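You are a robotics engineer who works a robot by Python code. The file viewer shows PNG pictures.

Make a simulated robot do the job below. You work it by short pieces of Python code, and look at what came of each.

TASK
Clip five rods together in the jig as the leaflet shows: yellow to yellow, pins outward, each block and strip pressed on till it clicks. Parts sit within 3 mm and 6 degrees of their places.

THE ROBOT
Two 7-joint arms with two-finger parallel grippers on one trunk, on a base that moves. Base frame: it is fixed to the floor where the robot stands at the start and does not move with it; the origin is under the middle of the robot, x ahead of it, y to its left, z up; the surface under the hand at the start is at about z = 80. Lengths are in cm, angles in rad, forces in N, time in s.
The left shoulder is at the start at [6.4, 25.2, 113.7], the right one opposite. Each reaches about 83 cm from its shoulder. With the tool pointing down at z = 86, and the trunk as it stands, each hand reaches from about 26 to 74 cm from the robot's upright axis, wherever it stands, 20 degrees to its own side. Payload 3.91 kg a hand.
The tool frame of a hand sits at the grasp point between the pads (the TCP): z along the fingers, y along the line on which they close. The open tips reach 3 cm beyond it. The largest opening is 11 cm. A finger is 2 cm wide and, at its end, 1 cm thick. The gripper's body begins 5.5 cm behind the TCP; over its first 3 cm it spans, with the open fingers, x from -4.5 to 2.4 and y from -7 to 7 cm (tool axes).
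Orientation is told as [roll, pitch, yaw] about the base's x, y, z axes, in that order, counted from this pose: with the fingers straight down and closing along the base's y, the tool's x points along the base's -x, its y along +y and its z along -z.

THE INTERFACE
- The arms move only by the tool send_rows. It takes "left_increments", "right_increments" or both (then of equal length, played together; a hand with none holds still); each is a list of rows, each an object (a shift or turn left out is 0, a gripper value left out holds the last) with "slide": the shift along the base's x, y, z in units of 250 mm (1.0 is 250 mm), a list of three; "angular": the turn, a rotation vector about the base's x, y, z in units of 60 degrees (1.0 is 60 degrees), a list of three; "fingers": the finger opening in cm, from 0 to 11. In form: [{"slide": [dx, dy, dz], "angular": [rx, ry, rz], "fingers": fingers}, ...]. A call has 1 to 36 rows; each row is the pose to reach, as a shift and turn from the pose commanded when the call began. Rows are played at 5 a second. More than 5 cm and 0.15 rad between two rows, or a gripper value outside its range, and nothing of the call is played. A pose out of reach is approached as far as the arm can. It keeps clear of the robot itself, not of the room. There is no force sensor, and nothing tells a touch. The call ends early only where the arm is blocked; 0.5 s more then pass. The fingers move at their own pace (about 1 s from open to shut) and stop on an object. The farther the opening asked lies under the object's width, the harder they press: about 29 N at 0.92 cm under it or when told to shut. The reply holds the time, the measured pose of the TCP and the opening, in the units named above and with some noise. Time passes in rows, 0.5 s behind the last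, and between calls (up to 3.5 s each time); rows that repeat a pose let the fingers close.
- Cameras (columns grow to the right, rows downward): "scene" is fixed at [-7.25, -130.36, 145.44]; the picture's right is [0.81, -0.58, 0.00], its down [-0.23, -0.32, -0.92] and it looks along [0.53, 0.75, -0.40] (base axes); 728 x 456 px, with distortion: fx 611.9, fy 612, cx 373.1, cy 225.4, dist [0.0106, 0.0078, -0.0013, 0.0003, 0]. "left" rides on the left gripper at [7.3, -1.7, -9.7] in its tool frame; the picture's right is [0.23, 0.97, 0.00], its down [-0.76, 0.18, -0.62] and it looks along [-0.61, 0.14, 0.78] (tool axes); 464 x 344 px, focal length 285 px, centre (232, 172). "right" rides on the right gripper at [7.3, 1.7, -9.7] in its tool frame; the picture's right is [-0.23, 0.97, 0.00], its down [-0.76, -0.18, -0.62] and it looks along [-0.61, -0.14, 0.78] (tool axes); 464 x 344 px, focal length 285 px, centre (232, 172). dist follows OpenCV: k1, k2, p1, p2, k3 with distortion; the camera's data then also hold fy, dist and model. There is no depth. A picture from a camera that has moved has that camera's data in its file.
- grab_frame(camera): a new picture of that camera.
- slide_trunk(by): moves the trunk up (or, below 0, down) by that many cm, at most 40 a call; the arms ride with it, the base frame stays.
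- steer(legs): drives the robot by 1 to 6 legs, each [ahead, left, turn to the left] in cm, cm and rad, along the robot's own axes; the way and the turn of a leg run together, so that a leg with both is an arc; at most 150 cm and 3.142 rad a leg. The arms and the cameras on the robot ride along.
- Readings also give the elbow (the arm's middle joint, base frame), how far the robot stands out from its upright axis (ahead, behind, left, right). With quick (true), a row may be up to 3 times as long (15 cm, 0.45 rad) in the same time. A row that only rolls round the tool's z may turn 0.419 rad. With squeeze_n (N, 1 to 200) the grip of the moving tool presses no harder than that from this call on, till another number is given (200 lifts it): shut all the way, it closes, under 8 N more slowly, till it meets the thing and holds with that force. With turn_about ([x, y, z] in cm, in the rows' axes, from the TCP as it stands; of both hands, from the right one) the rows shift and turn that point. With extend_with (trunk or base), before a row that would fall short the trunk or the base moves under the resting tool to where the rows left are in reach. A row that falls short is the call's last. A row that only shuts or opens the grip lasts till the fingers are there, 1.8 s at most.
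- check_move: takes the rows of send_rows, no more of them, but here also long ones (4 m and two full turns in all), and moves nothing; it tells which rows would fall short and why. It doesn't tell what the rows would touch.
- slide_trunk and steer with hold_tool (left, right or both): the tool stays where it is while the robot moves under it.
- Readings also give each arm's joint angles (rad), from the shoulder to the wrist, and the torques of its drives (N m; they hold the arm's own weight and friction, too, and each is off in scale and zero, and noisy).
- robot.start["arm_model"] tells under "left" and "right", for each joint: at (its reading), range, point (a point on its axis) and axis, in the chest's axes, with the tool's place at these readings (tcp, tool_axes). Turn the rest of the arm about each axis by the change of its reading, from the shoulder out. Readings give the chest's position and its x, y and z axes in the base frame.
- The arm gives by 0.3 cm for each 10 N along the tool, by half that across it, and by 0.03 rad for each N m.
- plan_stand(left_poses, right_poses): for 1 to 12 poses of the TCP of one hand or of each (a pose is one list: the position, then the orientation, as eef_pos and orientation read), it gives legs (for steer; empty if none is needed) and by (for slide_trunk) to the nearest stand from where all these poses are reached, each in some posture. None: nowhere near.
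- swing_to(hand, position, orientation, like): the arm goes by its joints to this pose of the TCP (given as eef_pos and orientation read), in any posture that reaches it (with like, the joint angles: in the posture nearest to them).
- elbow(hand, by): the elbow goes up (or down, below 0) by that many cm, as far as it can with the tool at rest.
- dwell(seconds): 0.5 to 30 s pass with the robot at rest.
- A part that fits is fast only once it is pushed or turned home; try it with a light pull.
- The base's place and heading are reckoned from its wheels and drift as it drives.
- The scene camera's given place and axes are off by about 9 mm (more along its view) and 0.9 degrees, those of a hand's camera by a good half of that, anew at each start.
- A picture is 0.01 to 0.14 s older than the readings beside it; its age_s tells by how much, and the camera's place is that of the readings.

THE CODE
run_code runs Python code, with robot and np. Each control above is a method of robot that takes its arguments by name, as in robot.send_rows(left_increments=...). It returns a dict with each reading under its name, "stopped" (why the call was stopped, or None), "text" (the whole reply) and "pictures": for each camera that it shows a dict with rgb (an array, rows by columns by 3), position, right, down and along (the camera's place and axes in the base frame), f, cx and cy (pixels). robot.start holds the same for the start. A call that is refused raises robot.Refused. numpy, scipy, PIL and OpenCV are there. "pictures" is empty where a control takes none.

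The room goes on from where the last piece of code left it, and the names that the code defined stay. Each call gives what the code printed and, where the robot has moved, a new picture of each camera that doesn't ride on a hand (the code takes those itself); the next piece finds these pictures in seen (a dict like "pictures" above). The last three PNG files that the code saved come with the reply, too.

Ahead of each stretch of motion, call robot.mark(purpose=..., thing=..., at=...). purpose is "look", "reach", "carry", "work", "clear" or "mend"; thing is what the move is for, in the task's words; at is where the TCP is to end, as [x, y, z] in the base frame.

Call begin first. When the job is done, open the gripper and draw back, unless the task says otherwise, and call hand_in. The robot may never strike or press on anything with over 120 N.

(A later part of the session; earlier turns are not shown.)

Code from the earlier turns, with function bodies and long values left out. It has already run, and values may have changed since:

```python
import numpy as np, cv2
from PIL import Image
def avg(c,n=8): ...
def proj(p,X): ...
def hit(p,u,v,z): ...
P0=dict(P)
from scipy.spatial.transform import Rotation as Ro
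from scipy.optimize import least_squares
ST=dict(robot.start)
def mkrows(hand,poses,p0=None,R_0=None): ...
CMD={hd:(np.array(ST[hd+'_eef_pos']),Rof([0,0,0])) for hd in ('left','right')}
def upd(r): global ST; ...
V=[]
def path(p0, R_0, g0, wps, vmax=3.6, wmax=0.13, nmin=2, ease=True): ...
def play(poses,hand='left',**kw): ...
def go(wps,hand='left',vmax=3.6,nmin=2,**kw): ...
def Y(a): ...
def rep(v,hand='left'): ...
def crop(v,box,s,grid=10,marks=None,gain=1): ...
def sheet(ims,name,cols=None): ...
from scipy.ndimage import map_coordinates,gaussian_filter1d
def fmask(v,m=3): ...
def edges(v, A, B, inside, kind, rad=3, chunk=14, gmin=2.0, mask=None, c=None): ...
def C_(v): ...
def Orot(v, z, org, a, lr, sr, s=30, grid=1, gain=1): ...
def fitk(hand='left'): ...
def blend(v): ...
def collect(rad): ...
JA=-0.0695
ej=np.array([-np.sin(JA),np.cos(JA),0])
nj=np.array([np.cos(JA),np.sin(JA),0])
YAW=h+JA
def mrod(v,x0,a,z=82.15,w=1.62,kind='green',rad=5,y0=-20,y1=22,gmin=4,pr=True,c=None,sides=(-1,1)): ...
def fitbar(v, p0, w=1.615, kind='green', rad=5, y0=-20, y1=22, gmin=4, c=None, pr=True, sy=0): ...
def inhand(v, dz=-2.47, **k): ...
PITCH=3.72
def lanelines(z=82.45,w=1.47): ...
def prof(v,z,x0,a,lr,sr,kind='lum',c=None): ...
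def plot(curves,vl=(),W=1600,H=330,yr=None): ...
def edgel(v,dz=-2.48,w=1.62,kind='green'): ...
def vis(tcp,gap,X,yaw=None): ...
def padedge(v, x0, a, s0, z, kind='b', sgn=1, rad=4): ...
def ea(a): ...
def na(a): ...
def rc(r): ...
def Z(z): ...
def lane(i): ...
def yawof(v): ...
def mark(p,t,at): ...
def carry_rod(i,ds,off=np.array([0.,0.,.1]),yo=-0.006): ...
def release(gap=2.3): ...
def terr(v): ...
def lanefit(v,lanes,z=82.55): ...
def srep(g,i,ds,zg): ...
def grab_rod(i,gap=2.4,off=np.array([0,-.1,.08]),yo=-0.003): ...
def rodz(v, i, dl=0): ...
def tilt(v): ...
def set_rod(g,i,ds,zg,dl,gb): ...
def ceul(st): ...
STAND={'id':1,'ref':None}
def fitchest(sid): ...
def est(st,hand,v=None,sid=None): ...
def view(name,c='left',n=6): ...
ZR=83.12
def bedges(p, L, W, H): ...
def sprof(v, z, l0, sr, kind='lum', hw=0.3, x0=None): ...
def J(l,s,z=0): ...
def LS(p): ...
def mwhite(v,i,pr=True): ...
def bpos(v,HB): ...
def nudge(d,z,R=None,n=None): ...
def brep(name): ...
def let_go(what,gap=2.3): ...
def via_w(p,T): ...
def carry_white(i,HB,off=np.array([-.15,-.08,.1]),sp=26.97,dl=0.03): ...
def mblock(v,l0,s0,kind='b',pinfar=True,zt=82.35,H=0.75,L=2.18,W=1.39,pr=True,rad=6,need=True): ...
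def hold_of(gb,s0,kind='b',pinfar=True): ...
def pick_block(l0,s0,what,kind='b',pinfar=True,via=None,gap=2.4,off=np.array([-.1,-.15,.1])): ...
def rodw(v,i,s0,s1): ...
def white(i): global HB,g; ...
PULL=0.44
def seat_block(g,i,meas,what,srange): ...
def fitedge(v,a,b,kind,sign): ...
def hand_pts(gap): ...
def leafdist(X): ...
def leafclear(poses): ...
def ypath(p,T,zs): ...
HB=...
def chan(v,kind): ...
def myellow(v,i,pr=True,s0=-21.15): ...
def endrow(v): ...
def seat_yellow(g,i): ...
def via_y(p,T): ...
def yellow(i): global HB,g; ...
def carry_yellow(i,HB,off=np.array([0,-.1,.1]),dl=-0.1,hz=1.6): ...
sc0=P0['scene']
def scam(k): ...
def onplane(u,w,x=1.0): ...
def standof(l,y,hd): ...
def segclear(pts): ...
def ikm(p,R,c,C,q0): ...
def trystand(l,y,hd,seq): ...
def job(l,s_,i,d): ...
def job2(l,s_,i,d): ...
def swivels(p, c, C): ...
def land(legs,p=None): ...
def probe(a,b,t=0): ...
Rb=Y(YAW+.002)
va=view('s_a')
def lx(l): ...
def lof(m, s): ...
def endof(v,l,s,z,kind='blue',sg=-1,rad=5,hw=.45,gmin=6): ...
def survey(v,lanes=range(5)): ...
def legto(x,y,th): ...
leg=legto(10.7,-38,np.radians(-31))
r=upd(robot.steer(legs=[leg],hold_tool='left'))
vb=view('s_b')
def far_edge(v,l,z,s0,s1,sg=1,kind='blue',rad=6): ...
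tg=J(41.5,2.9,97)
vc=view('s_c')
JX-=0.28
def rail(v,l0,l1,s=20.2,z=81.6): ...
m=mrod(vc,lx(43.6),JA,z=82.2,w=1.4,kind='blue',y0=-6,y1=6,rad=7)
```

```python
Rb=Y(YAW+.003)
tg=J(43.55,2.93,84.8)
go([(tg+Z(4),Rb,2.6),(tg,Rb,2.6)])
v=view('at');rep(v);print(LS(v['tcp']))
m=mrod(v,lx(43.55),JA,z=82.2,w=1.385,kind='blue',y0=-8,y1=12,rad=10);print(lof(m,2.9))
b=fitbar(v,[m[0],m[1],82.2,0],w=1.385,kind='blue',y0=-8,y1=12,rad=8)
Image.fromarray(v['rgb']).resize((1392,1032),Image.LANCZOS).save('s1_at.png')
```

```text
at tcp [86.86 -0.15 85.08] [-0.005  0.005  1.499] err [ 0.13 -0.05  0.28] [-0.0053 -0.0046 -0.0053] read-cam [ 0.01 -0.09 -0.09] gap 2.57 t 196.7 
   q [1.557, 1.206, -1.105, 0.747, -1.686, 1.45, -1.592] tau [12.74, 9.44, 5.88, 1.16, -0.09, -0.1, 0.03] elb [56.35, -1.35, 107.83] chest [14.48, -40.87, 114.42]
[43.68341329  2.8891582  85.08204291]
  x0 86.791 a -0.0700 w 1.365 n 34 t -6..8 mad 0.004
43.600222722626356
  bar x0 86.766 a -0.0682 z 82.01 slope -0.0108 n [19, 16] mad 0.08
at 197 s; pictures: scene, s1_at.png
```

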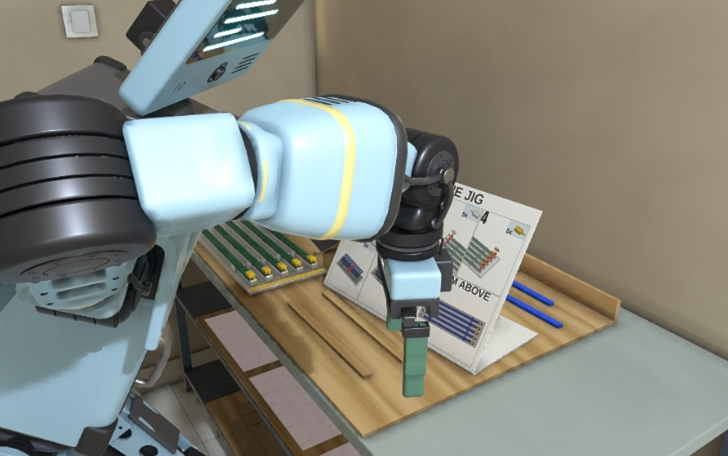

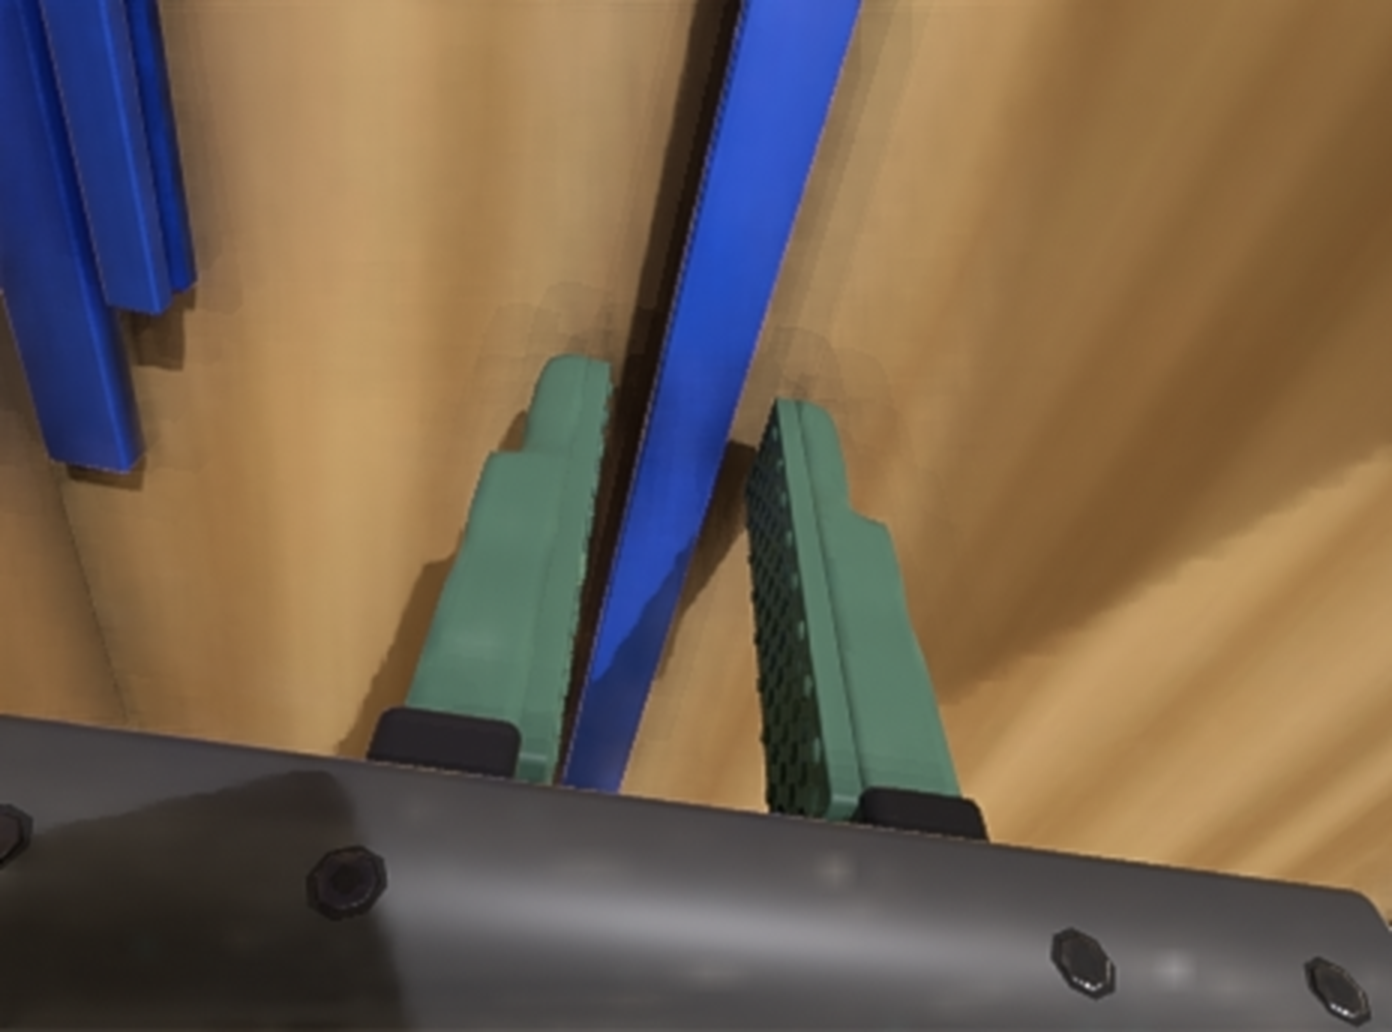

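```python
v_s1=v
sheet([Orot(v,82.35,(JX,0),JA,(50,56),(-2,8),90),Orot(v,81.6,(JX,0),JA,(50,56),(-2,8),90)],'s1_cd.png',1)
sheet([crop(v,(0,50,90,170),8,gain=1.5),crop(vc,(60,0,130,90),10,gain=1.5)],'s1_cd2.png')
plot([prof(v,82.35,JX,JA,(50.5,55.5),(0,1.5),k) for k in ('r','g','b')],vl=np.arange(50.5,55.5,.25)).save('s1_cd3.png')
print(LS(C_(v)['position']),LS(C_(vc)['position']))
```

```text
[45.23182223 -4.87613185 94.24223984] [ 43.38941934  -4.8740493  106.54027751]
at 197 s; pictures: s1_cd.png, s1_cd2.png, s1_cd3.png
```

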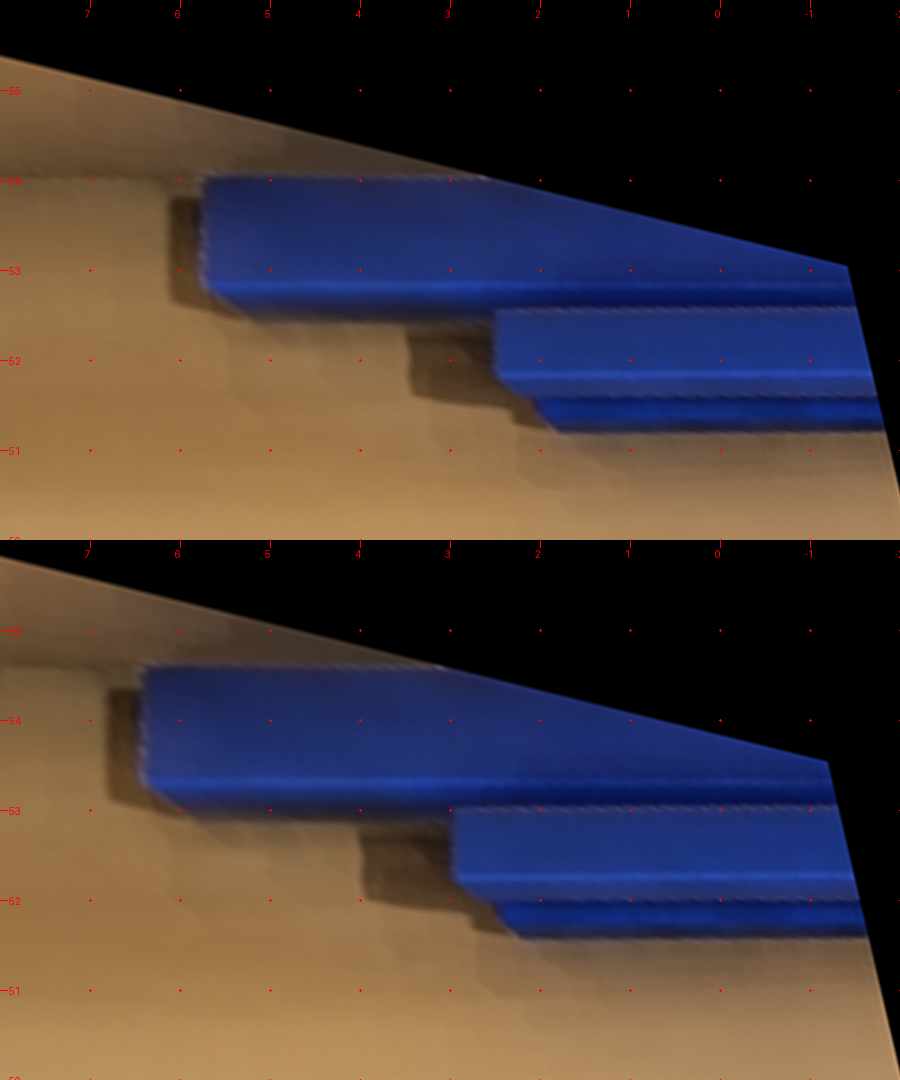

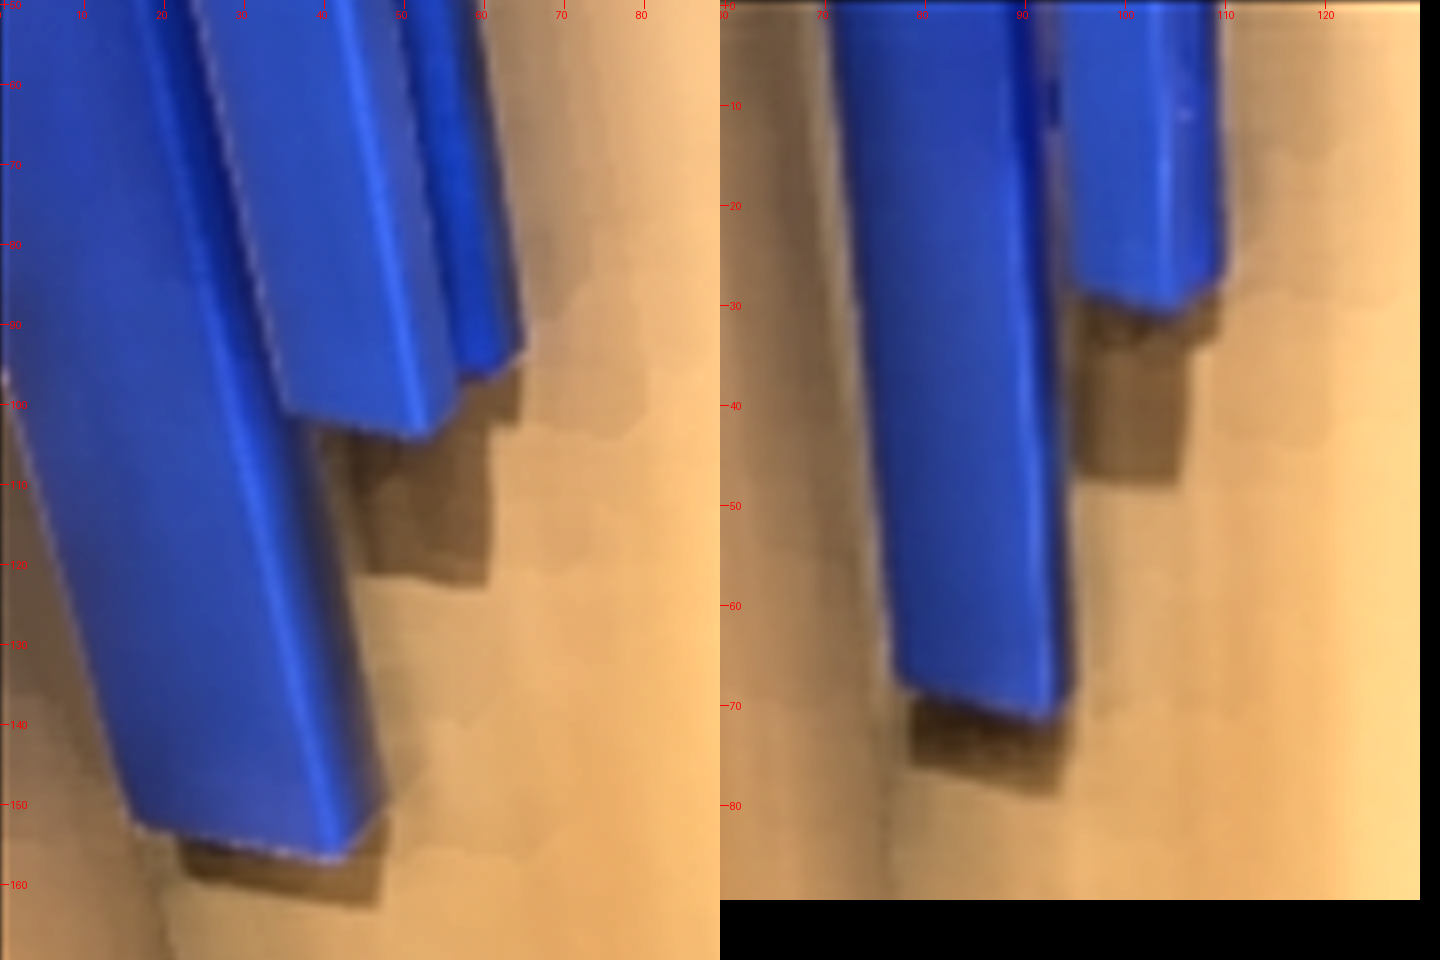

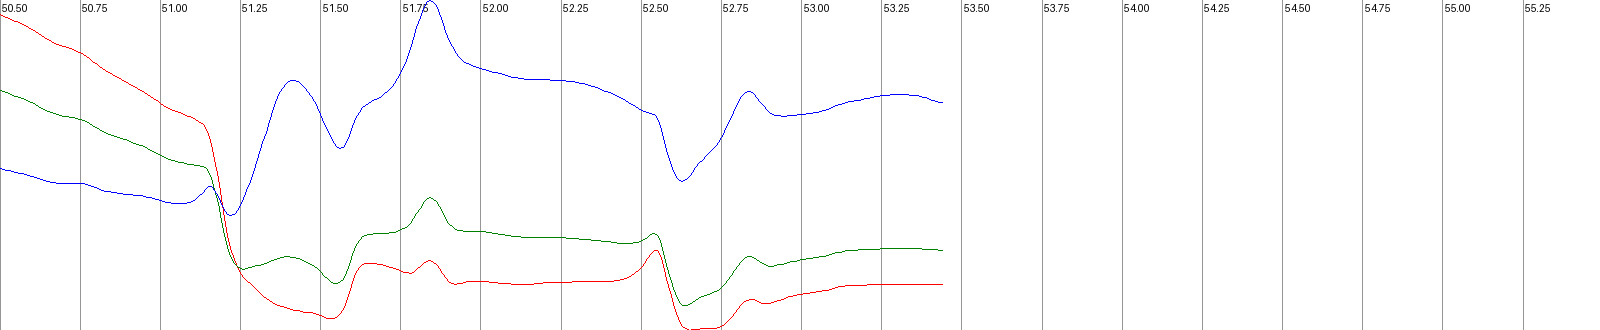

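```python
sheet([crop(V[i],(0,60,464,300),1.7,grid=0) for i in (0,1,3,43)],'t_old5.png',2)
print(type(P0),sc0.keys() if hasattr(sc0,'keys') else type(sc0))
sheet([crop(sc0,(280,150,640,350),4,grid=20)],'t_old6.png')
```

```text
<class 'dict'> dict_keys(['position', 'right', 'down', 'along', 'f', 'cx', 'cy', 'fy', 'dist', 'model', 'age_s', 'rgb'])
at 197 s; pictures: t_old5.png, t_old6.png
```

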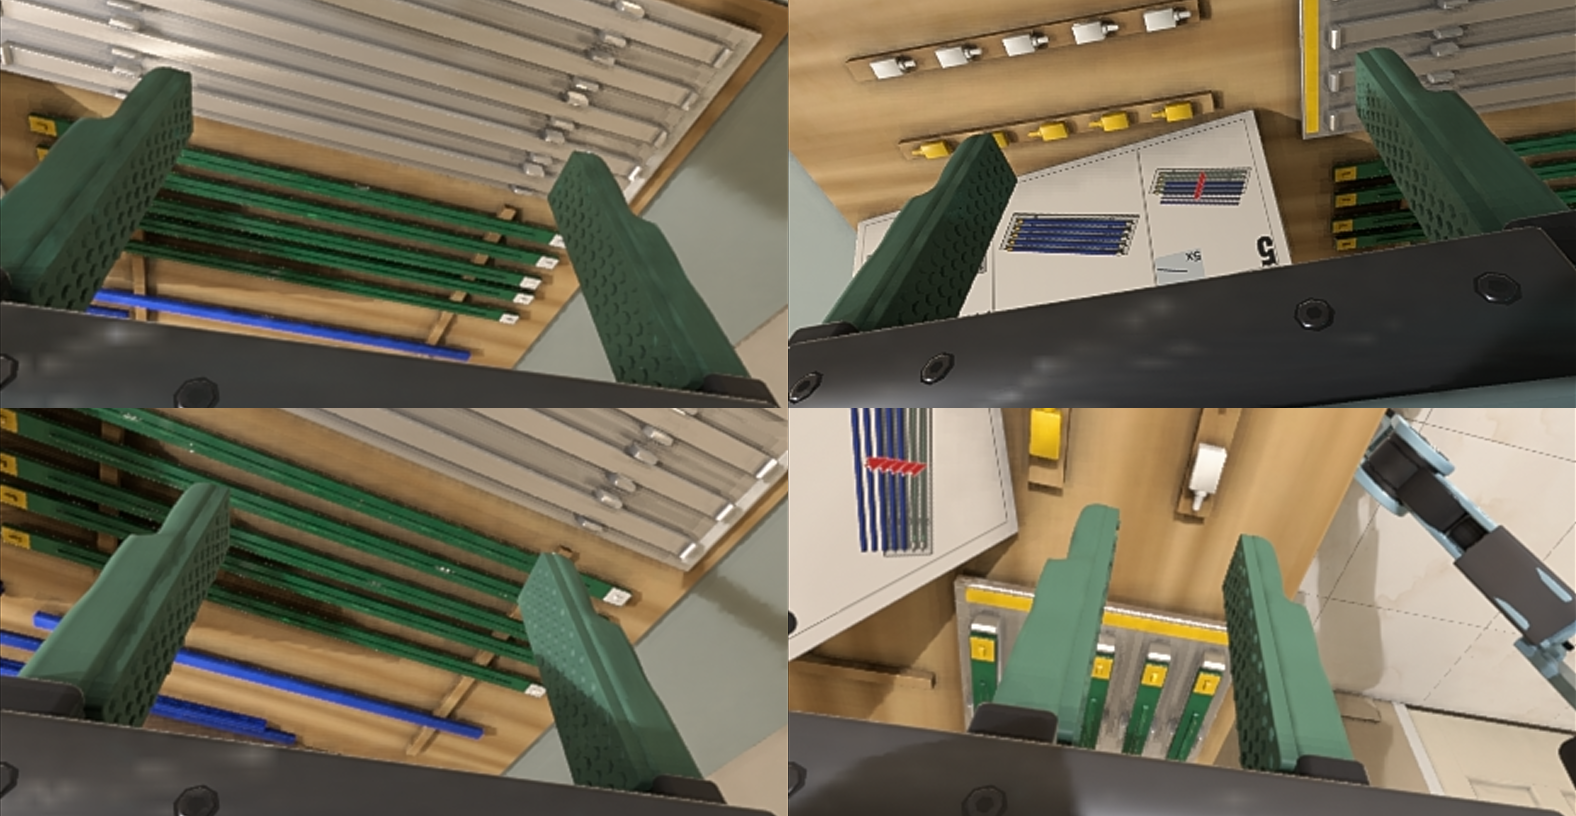

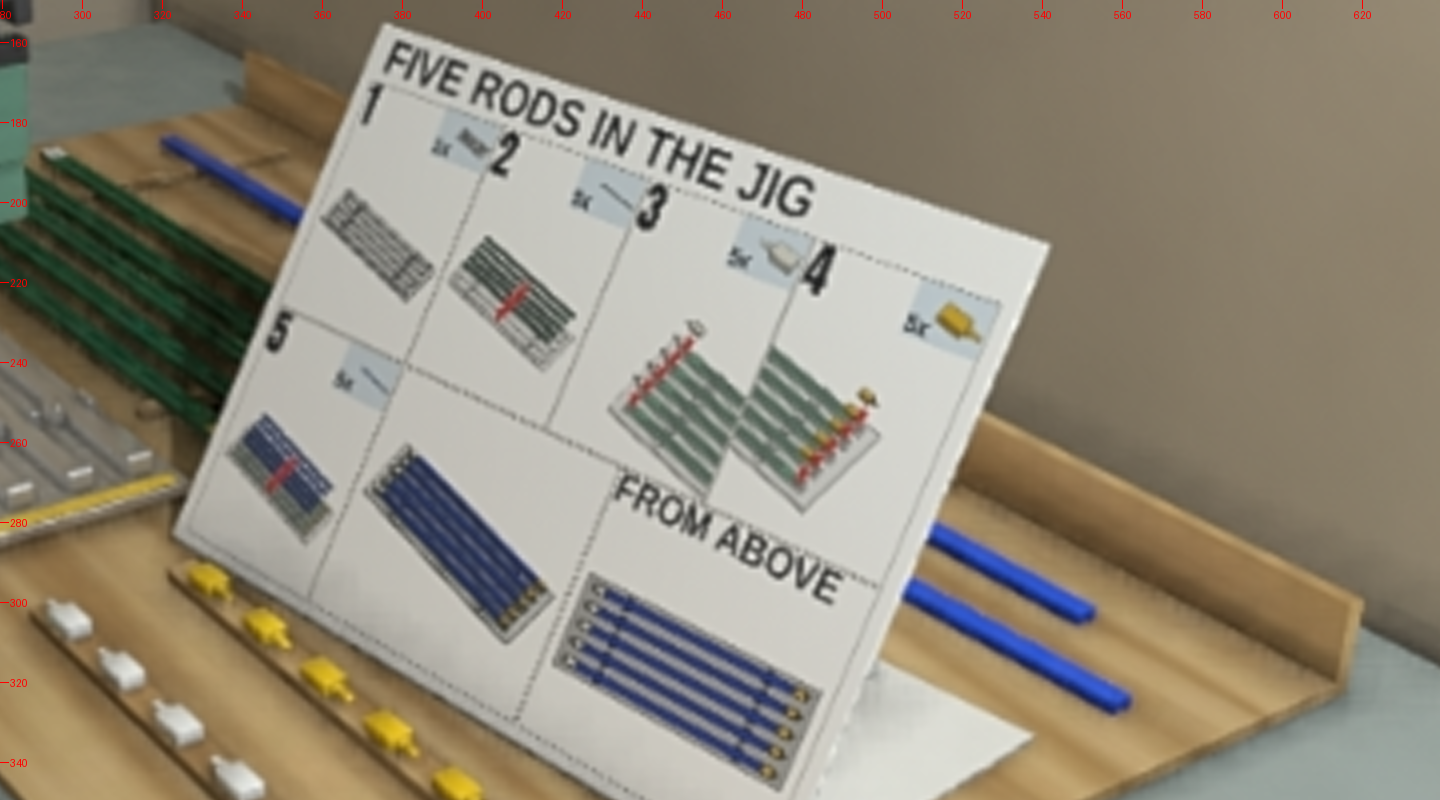

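```python
v3_=V[3]
m=mrod(v3_,86.9,-.08,z=82.33,w=1.35,kind='blue',y0=-8,y1=20,rad=8,sides=(1,))
o3=(m[0],0);a3=m[1]
sheet([Orot(v3_,82.33,o3,a3,(-2,2),(-26,-18),90),Orot(v3_,82.33,o3,a3,(-2,2),(19,27),90),Orot(v3_,82.15,o3,a3,(-11,-7),(-26,-18),90),Orot(v3_,82.15,o3,a3,(-11,-7),(19,27),90)],'t_len.png',2)
def aprof(v,z,o,a,l0,sr,kind,hw=.3):
    c=C_(v);t=np.arange(*sr,.01);l=np.arange(-hw,hw,.03)
    X=np.array([o[0],o[1],z])+t[:,None,None]*ea(a)+(l0+l[None,:,None])*na(a);uv=proj(c,X)
    return t,map_coordinates(chan(v,kind),[uv[...,1],uv[...,0]],order=1,cval=np.nan).mean(1)
def step(t,y,sg):
    g_=sg*gaussian_filter1d(y,8,order=1,mode='nearest');return round(float(t[np.nanargmax(g_)]),2)
for k,sg in (('blue',1),('r',-1),('lum',-1)):
    print(k,step(*aprof(v3_,82.33,o3,a3,0,(-24.5,-21),k),sg),step(*aprof(v3_,82.33,o3,a3,0,(21,24.5),k),-sg))
print(C_(v3_)['position'])
```

```text
x0 86.879 a -0.0722 w 1.350 n 10 t -7..18 mad 0.004
blue -23.24 22.53
r -23.2 22.48
lum -23.19 22.47
[ 47.41483112  -1.99949825 114.83833939]
at 197 s; pictures: t_len.png
```

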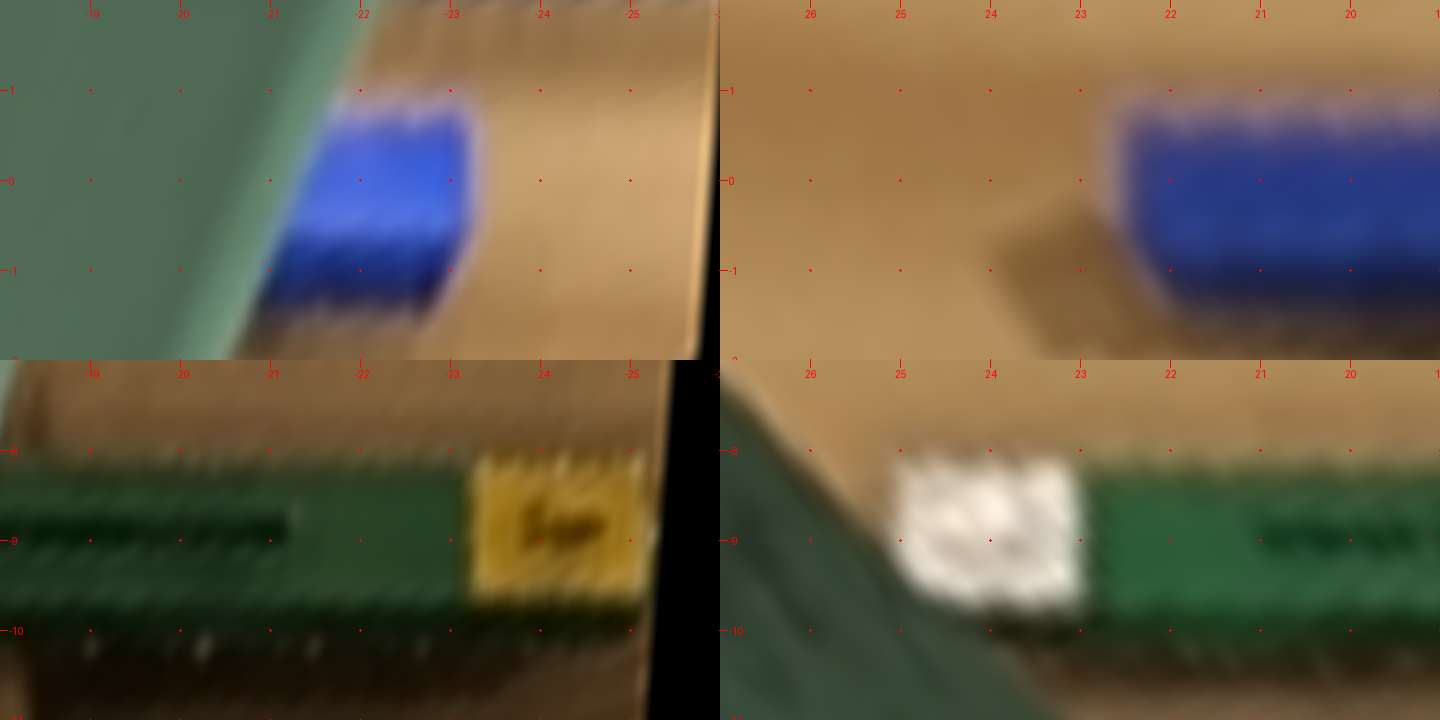

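```python
print(HB,PULL)
p,R=CMD['left'];q=p-.08*nj-Z(.17)
play([(q,R,1.9),(q,R,0.3),(q,R,0.3)])
vg=view('grip');rep(vg);print(LS(vg['tcp']))
m=mrod(vg,lx(43.6),JA,z=82.33,w=1.36,kind='blue',y0=-8,y1=12,rad=8);print(lof(m,2.9))
Image.fromarray(vg['rgb']).resize((1392,1032),Image.LANCZOS).save('s1_grip.png')
```

```text
{'ds': np.float64(0.0158418759342851), 'dl': 0.015, 'dz': np.float64(3.371736793565907), 'gb': {'position': array([ 52.1 , -66.2 ,  94.73]), 'right': array([-0.9878, -0.1561, -0.002 ]), 'down': array([-0.1238,  0.7757,  0.6189]), 'along': array([-0.0951,  0.6116, -0.7855]), 'f': 284.7, 'cx': 232.0, 'cy': 172.0, 'age_s': 0.049, 'rgb': array([[[241, 226, 210],
        [240, 226, 211],
        [240, 226, 210],
        ...,
        [222, 177, 118],
        [220, 175, 117],
        [220, 174, 116]],

       [[241, 226, 211],
        [240, 226, 210],
        [241, 226, 211],
        ...,
        [221, 176, 117],
        [220, 175, 116],
        [220, 174, 115]],

       [[241, 226, 210],
        [241, 226, 211],
        [241, 226, 211],
        ...,
        [220, 175, 116],
        [220, 174, 116],
        [218, 174, 114]],

       ...,

       [[ 61,  55,  48],
        [ 59,  54,  47],
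        [ 59,  54,  47],
        ...,
        [124, 118, 114],
        [123, 117, 112],
        [125, 119, 115]],

       [[ 67,  61,  53],
        [ 66,  60,  52],
        [ 67,  61,  54],
        ...,
        [132, 125, 120],
        [130, 123, 118],
        [132, 125, 120]],

       [[ 84,  79,  70],
        [ 84,  78,  69],
        [ 84,  78,  70],
        ...,
        [146, 139, 133],
        [148, 141, 136],
        [150, 143, 137]]], shape=(344, 464, 3), dtype=uint8), 'name': 'b_grip', 'cam': 'left', 'stand': 1, 'R': array([[-0.07194209, -0.9974053 ,  0.00264597],
       [-0.9973962 ,  0.07192759, -0.00521904],
       [ 0.00501518, -0.00301455, -0.99998288]]), 'tcp': array([ 50.84102114, -58.87693044,  84.87173679]), 'gap': 1.3, 'st': {'stopped': None, 'text': "time_s: 179.6\nleft_eef_pos: [50.74, -58.91, 84.83]\nleft_orientation: [-0.003, 0.004, 1.498]\nleft_finger_gap: 1.3\nleft_joint angles: [1.745, -0.012, -1.354, 1.002, -1.939, 1.583, -0.164]\nleft_joint torques: [22.59, -2.93, 6.6, 2.8, -0.1, 0.01, 0.01]\nleft_elbow: [45.07, -28.68, 104.41]\nright_eef_pos: [20.17, -77.57, 109.04]\nright_orientation: [0.002, 0.0, -0.5]\nright_finger_gap: 11.01\nright_joint angles: [0.157, 2.203, 0.492, 2.084, 2.147, -1.372, 0.712]\nright_joint torques: [7.65, 7.86, 5.36, -4.56, 0.06, 0.04, -0.07]\nright_elbow: [-10.15, -81.46, 132.46]\nleft joints allow a turn about the tool's z of: [2.793, -3.316]\ntrunk travel left (down, up): [-39.8, 11.6]\nrobot x, y, heading: [1.2, -28.69, -0.498]\nstands out: [65.0, 29.2, 31.0, 59.3]\nchest position: [5.16, -31.41, 114.34]\nchest axes: [[0.7816, -0.4279, -0.4538], [0.4802, 0.8772, 0.0], [0.3981, -0.2179, 0.8911]]", 'time_s': 179.6, 'left_eef_pos': [50.74, -58.91, 84.83], 'left_orientation': [-0.003, 0.004, 1.498], 'left_finger_gap': 1.3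, 'left_joint angles': [1.745, -0.012, -1.354, 1.002, -1.939, 1.583, -0.164], 'left_joint torques': [22.59, -2.93, 6.6, 2.8, -0.1, 0.01, 0.01], 'left_elbow': [45.07, -28.68, 104.41], 'right_eef_pos': [20.17, -77.57, 109.04], 'right_orientation': [0.002, 0.0, -0.5], 'right_finger_gap': 11.01, 'right_joint angles': [0.157, 2.203, 0.492, 2.084, 2.147, -1.372, 0.712], 'right_joint torques': [7.65, 7.86, 5.36, -4.56, 0.06, 0.04, -0.07], 'right_elbow': [-10.15, -81.46, 132.46], "left joints allow a turn about the tool's z of": [2.793, -3.316], 'trunk travel left (down, up)': [-39.8, 11.6], 'robot x, y, heading': [1.2, -28.69, -0.498], 'stands out': [65.0, 29.2, 31.0, 59.3], 'chest position': [5.16, -31.41, 114.34], 'chest axes': [[0.7816, -0.4279, -0.4538], [0.4802, 0.8772, 0.0], [0.3981, -0.2179, 0.8911]]}, 'tcp0': array([ 50.9564138 , -58.84055848,  84.99025421]), 'R0': array([[-0.07201912, -0.99739938,  0.00277964],
       [-0.99739202,  0.0720048 , -0.00494741],
       [ 0.0047344 , -0.0031287 , -0.9999839 ]]), 'cmd': (array([ 51.0263195 , -58.72941863,  84.77322592]), array([[-0.06744875, -0.99772274,  0.        ],
       [-0.99772274,  0.06744875,  0.        ],
       [-0.        ,  0.        , -1.        ]]))}} 0.44
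grip tcp [86.88 -0.07 84.99] [-0.0061  0.0054  1.499 ] err [0.22 0.02 0.36] [-0.0058 -0.0057 -0.0053] read-cam [-0.02 -0.02 -0.05] gap 1.25 t 197.6 
   q [1.553, 1.204, -1.103, 0.744, -1.686, 1.447, -1.593] tau [12.56, 8.4, 5.01, 1.01, -0.07, 0.04, 0.01] elb [56.35, -1.35, 107.83] chest [14.46, -40.88, 114.42]
[43.68945693  2.96968294 84.99055129]
  x0 86.895 a -0.0714 w 1.353 n 18 t -6..5 mad 0.002
43.70417459804232
at 198 s; pictures: scene, s1_grip.png
```

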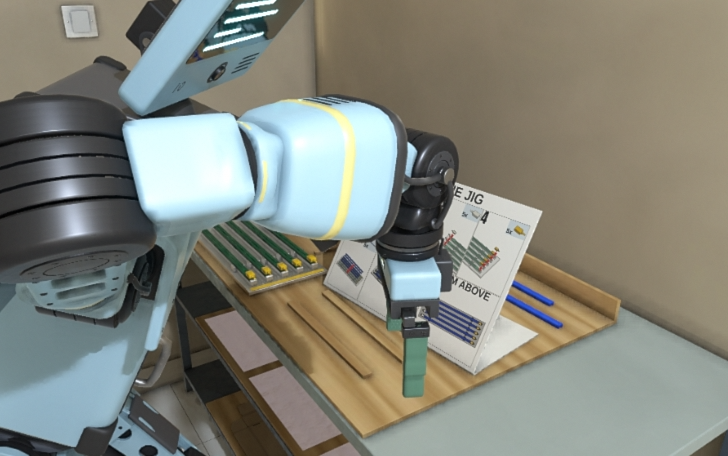

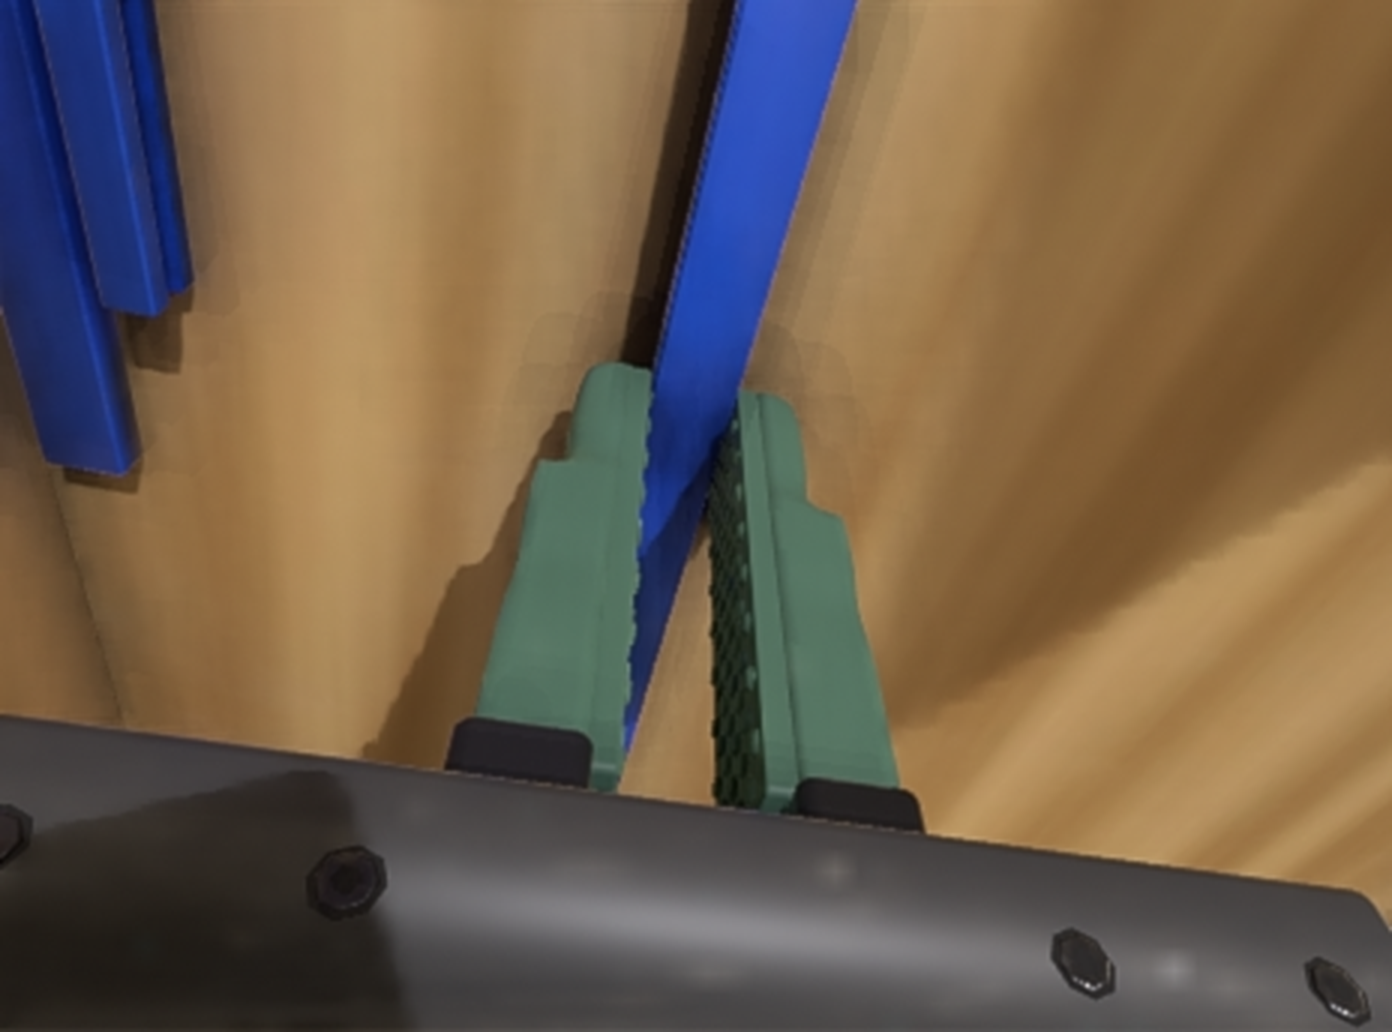

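```python
SH=dict(dz=vg['tcp'][2]-81.6,tx=tilt(vg)[0],ds=0.0)
print(tilt(vg),yawof(vg))
Rs=Ro.from_rotvec([0,.004,0]).as_matrix()@Y(YAW+.005)
OFFS=np.array([.05,-.03,.28])
p,R=CMD['left'];tg=J(2*PITCH,3.10,ZR+SH['dz']+1.15)-OFFS
mark('carry','blue strip',J(2*PITCH,3.1,ZR+SH['dz']))
wps=[(p+Z(2.2)-.3*nj,R,None),(J(36,3.0,88.6),Rs,None),(J(12,3.1,88.6),Rs,None),(tg,Rs,None)]
ps=path(p,R,.3,wps);print(len(ps),robot.check_move(left_increments=mkrows('left',ps))['text'][:200])
play(ps)
v=view('hov');rep(v);print(LS(v['tcp']),tilt(v),yawof(v))
Image.fromarray(v['rgb']).resize((1392,1032),Image.LANCZOS).save('s1_hov.png')
```

```text
[-0.00582528 -0.00565363] -0.07178723229884021
13 every row is in reach
hov tcp [50.67  2.36 87.59] [-0.0004  0.0047  1.4987] err [-0.   -0.25  0.21] [-0.0047 -0.0041 -0.0076] read-cam [-0.1  -0.05 -0.04] gap 1.25 t 200.6 
   q [1.36, 2.34, -1.611, 2.285, -1.546, 0.857, -1.175] tau [-3.57, 8.85, 5.79, -0.51, -0.02, 0.09, 0.04] elb [28.73, 10.46, 126.79] chest [14.5, -41.0, 114.37]
[ 7.40448501  2.88053293 87.59352464] [-0.00473036 -0.00007066] -0.07210687707097696
at 201 s; pictures: scene, s1_hov.png
```

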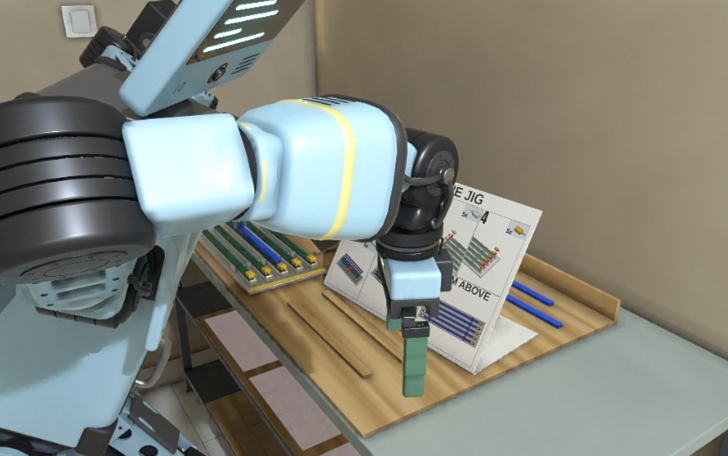

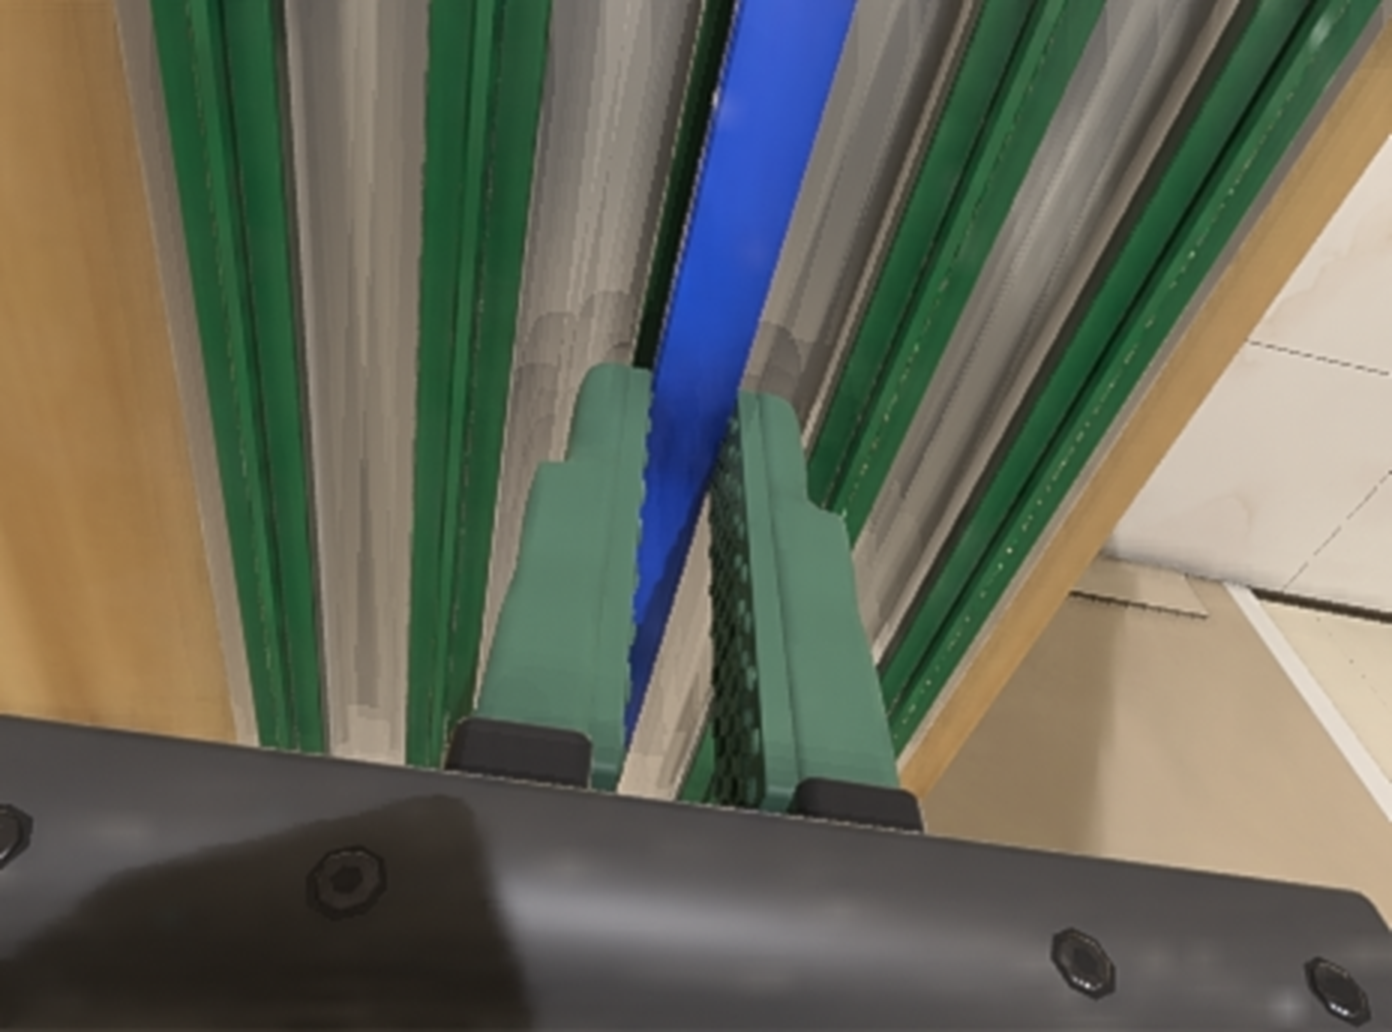

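```python
SW_,SHH=1.34,0.73
def eline(v,l,z,sg,kind,s0,s1,sm,rad=4,gmin=4,m=2):
    # straight edge near l at height z; channel is higher on the -sg side. gives l at sm, slope, n
    c=C_(v);M=fmask(v,m);k=np.array([0,l])
    for rd in (rad,2.5):
        pts=edges(v,J(k[1]+k[0]*(s0-sm),s0,z),J(k[1]+k[0]*(s1-sm),s1,z),-sg*nj,kind,rad=rd,c=c,mask=M,gmin=gmin,chunk=10)
        if len(pts)<3: return np.nan,np.nan,0
        X=np.array([LS(hit(c,*p,z)) for p in pts])
        k=least_squares(lambda q:(X[:,0]-q[1]-q[0]*(X[:,1]-sm))/.01,[0,np.median(X[:,0])],loss='cauchy').x
    return k[1],k[0],len(X)
def mstrip(v,i,pr=True,dz=None):
    t=LS(v['tcp']);sm=t[1];zb=t[2]-(dz or SH['dz']);lc=LS(C_(v)['position'])[0]
    a=eline(v,t[0]-SW_/2,zb+SHH,-1,'blue',sm-7,sm+11,sm);b=eline(v,t[0]+SW_/2,zb,1,'blue',sm-7,sm-1,sm-3)
    if pr: print('strip near %.3f slope %.4f n%d | far %.3f slope %.4f n%d | tcp l %.3f under %.2f'%(a[0]+SW_/2,a[1],a[2],b[0]-SW_/2,b[1],b[2],t[0],zb-ZR))
    out=[]
    for j in range(5):
        sg=1 if j*PITCH>lc else -1;z=ZR;kind='green'
        if j==i: sg=1;z=ZR-.5
        e=eline(v,j*PITCH+sg*.805,z,sg,kind,sm-7,sm+13,sm,rad=6)
        if e[2]:
            out.append((j,e[0]-sg*.805-j*PITCH,e[1],e[2]))
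            if pr: print('   rod',j+1,'off %.3f slope %.4f n%d'%out[-1][1:])
    return a,b,out
mstrip(v,2)
sheet([Orot(v,ZR,(JX,0),JA,(2,13),(-4,15),70)],'s1_hov2.png')
plot([prof(v,ZR,JX,JA,(2,13),(-1.5,1),k) for k in ('r','g','b')],vl=[i*PITCH+d for i in (1,2,3) for d in(-.805,0,.805)]).save('s1_hov3.png')
```

```text
strip near 7.407 slope 0.0031 n17 | far 7.341 slope -0.0025 n11 | tcp l 7.404 under 1.08
   rod 1 off 0.144 slope 0.0037 n24
   rod 2 off 0.113 slope 0.0011 n16
   rod 3 off 0.109 slope -0.0051 n11
   rod 4 off 0.128 slope -0.0005 n21
   rod 5 off 0.150 slope -0.0039 n23
at 201 s; pictures: s1_hov2.png, s1_hov3.png
```

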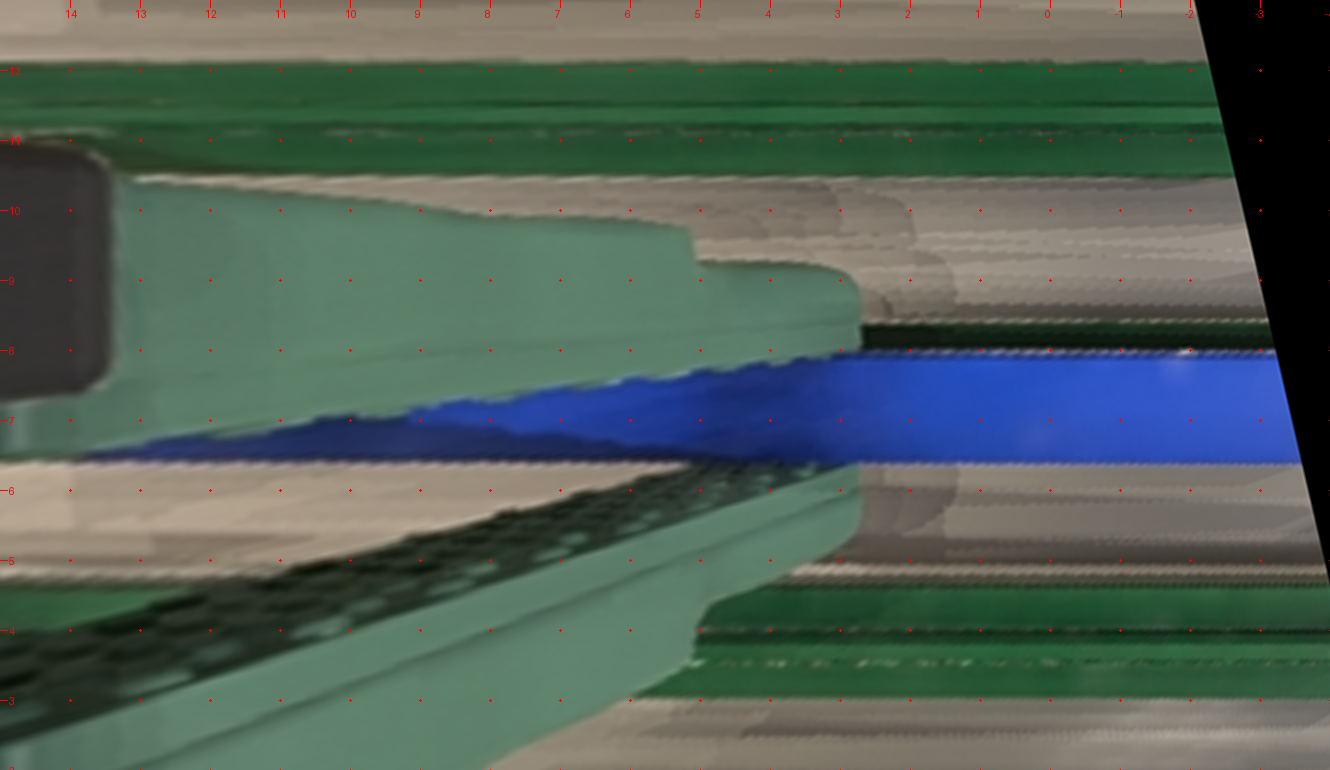

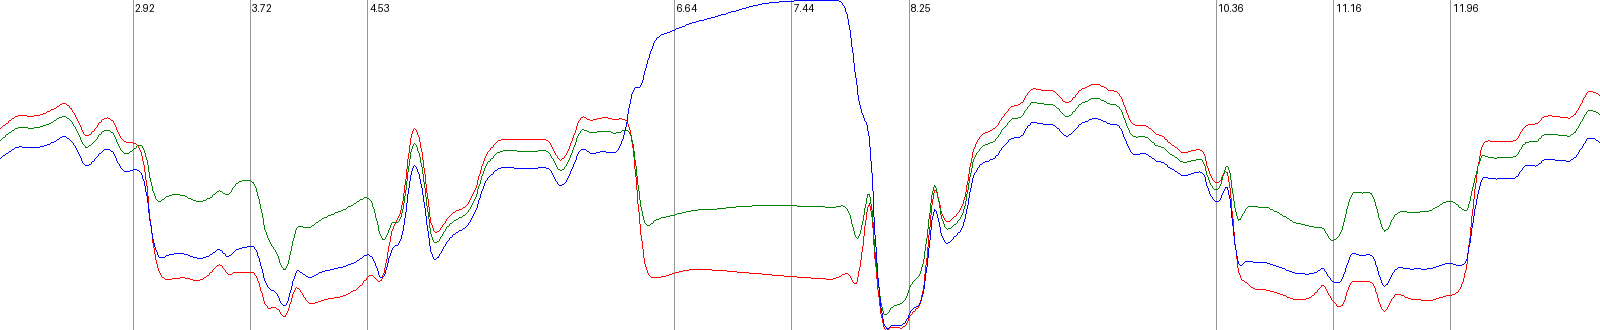

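```python
def snudge(dl,ds,dz,dyaw=0,dtx=0,dty=0,n=2,g=None):
    p,R=CMD['left'];q=p+dl*nj+ds*ej;R2=Ro.from_rotvec(dtx*nj+dty*ej+Z(dyaw)).as_matrix()@R
    play([(q+Z(dz*k/n),R2,g) for k in range(1,n+1)])
def srep_(name,i,pr=True):
    v=view(name);print(name,'ls',LS(v['tcp']).round(3),'tilt',tilt(v).round(4),'yaw %.4f'%yawof(v),'err',terr(v).round(2),'gap',v['gap'],'tau',ST['left_joint torques']);return v,mstrip(v,i,pr)
snudge(.17,.22,-.2,dyaw=.003,dtx=-.001)
v,_=srep_('s_low',2)
```

```text
s_low ls [ 7.69   3.187 87.457] tilt [-0.0047  0.0012] yaw -0.0622 err [ 0.12 -0.17  0.28] gap 1.25 tau [-3.39, 9.17, 5.53, -0.4, -0.21, -0.03, 0.04]
strip near 7.689 slope -0.0067 n17 | far 7.651 slope -0.0137 n11 | tcp l 7.690 under 0.95
   rod 1 off 0.137 slope 0.0024 n24
   rod 2 off 0.106 slope 0.0001 n17
   rod 3 off -0.104 slope -0.0145 n11
   rod 4 off 0.115 slope -0.0017 n21
   rod 5 off 0.134 slope -0.0052 n23
at 201 s; pictures: scene
```

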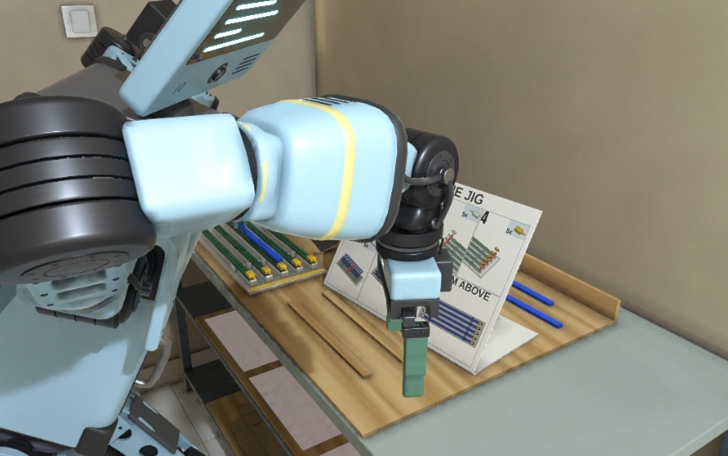

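```python
snudge(-.10,-.06,-.5,dyaw=-.005,n=3)
v,_=srep_('s_low',2)
s0=avg('scene',6);sheet([crop(s0,(230,235,330,295),10,grid=0),crop(v,(150,0,330,150),4)],'s1_low.png')
```

```text
s_low ls [ 7.637  3.161 87.031] tilt [-0.0043  0.0016] yaw -0.0709 err [ 0.17 -0.14  0.35] gap 1.25 tau [-3.53, 9.32, 5.77, -0.49, -0.33, 0.05, 0.06]
strip near 7.634 slope 0.0018 n17 | far 7.570 slope -0.0043 n11 | tcp l 7.637 under 0.52
   rod 1 off 0.190 slope 0.0023 n24
   rod 2 off 0.166 slope 0.0002 n18
   rod 3 off -0.125 slope -0.0056 n11
   rod 4 off 0.187 slope -0.0007 n21
   rod 5 off 0.210 slope -0.0043 n23
at 202 s; pictures: scene, s1_low.png
```

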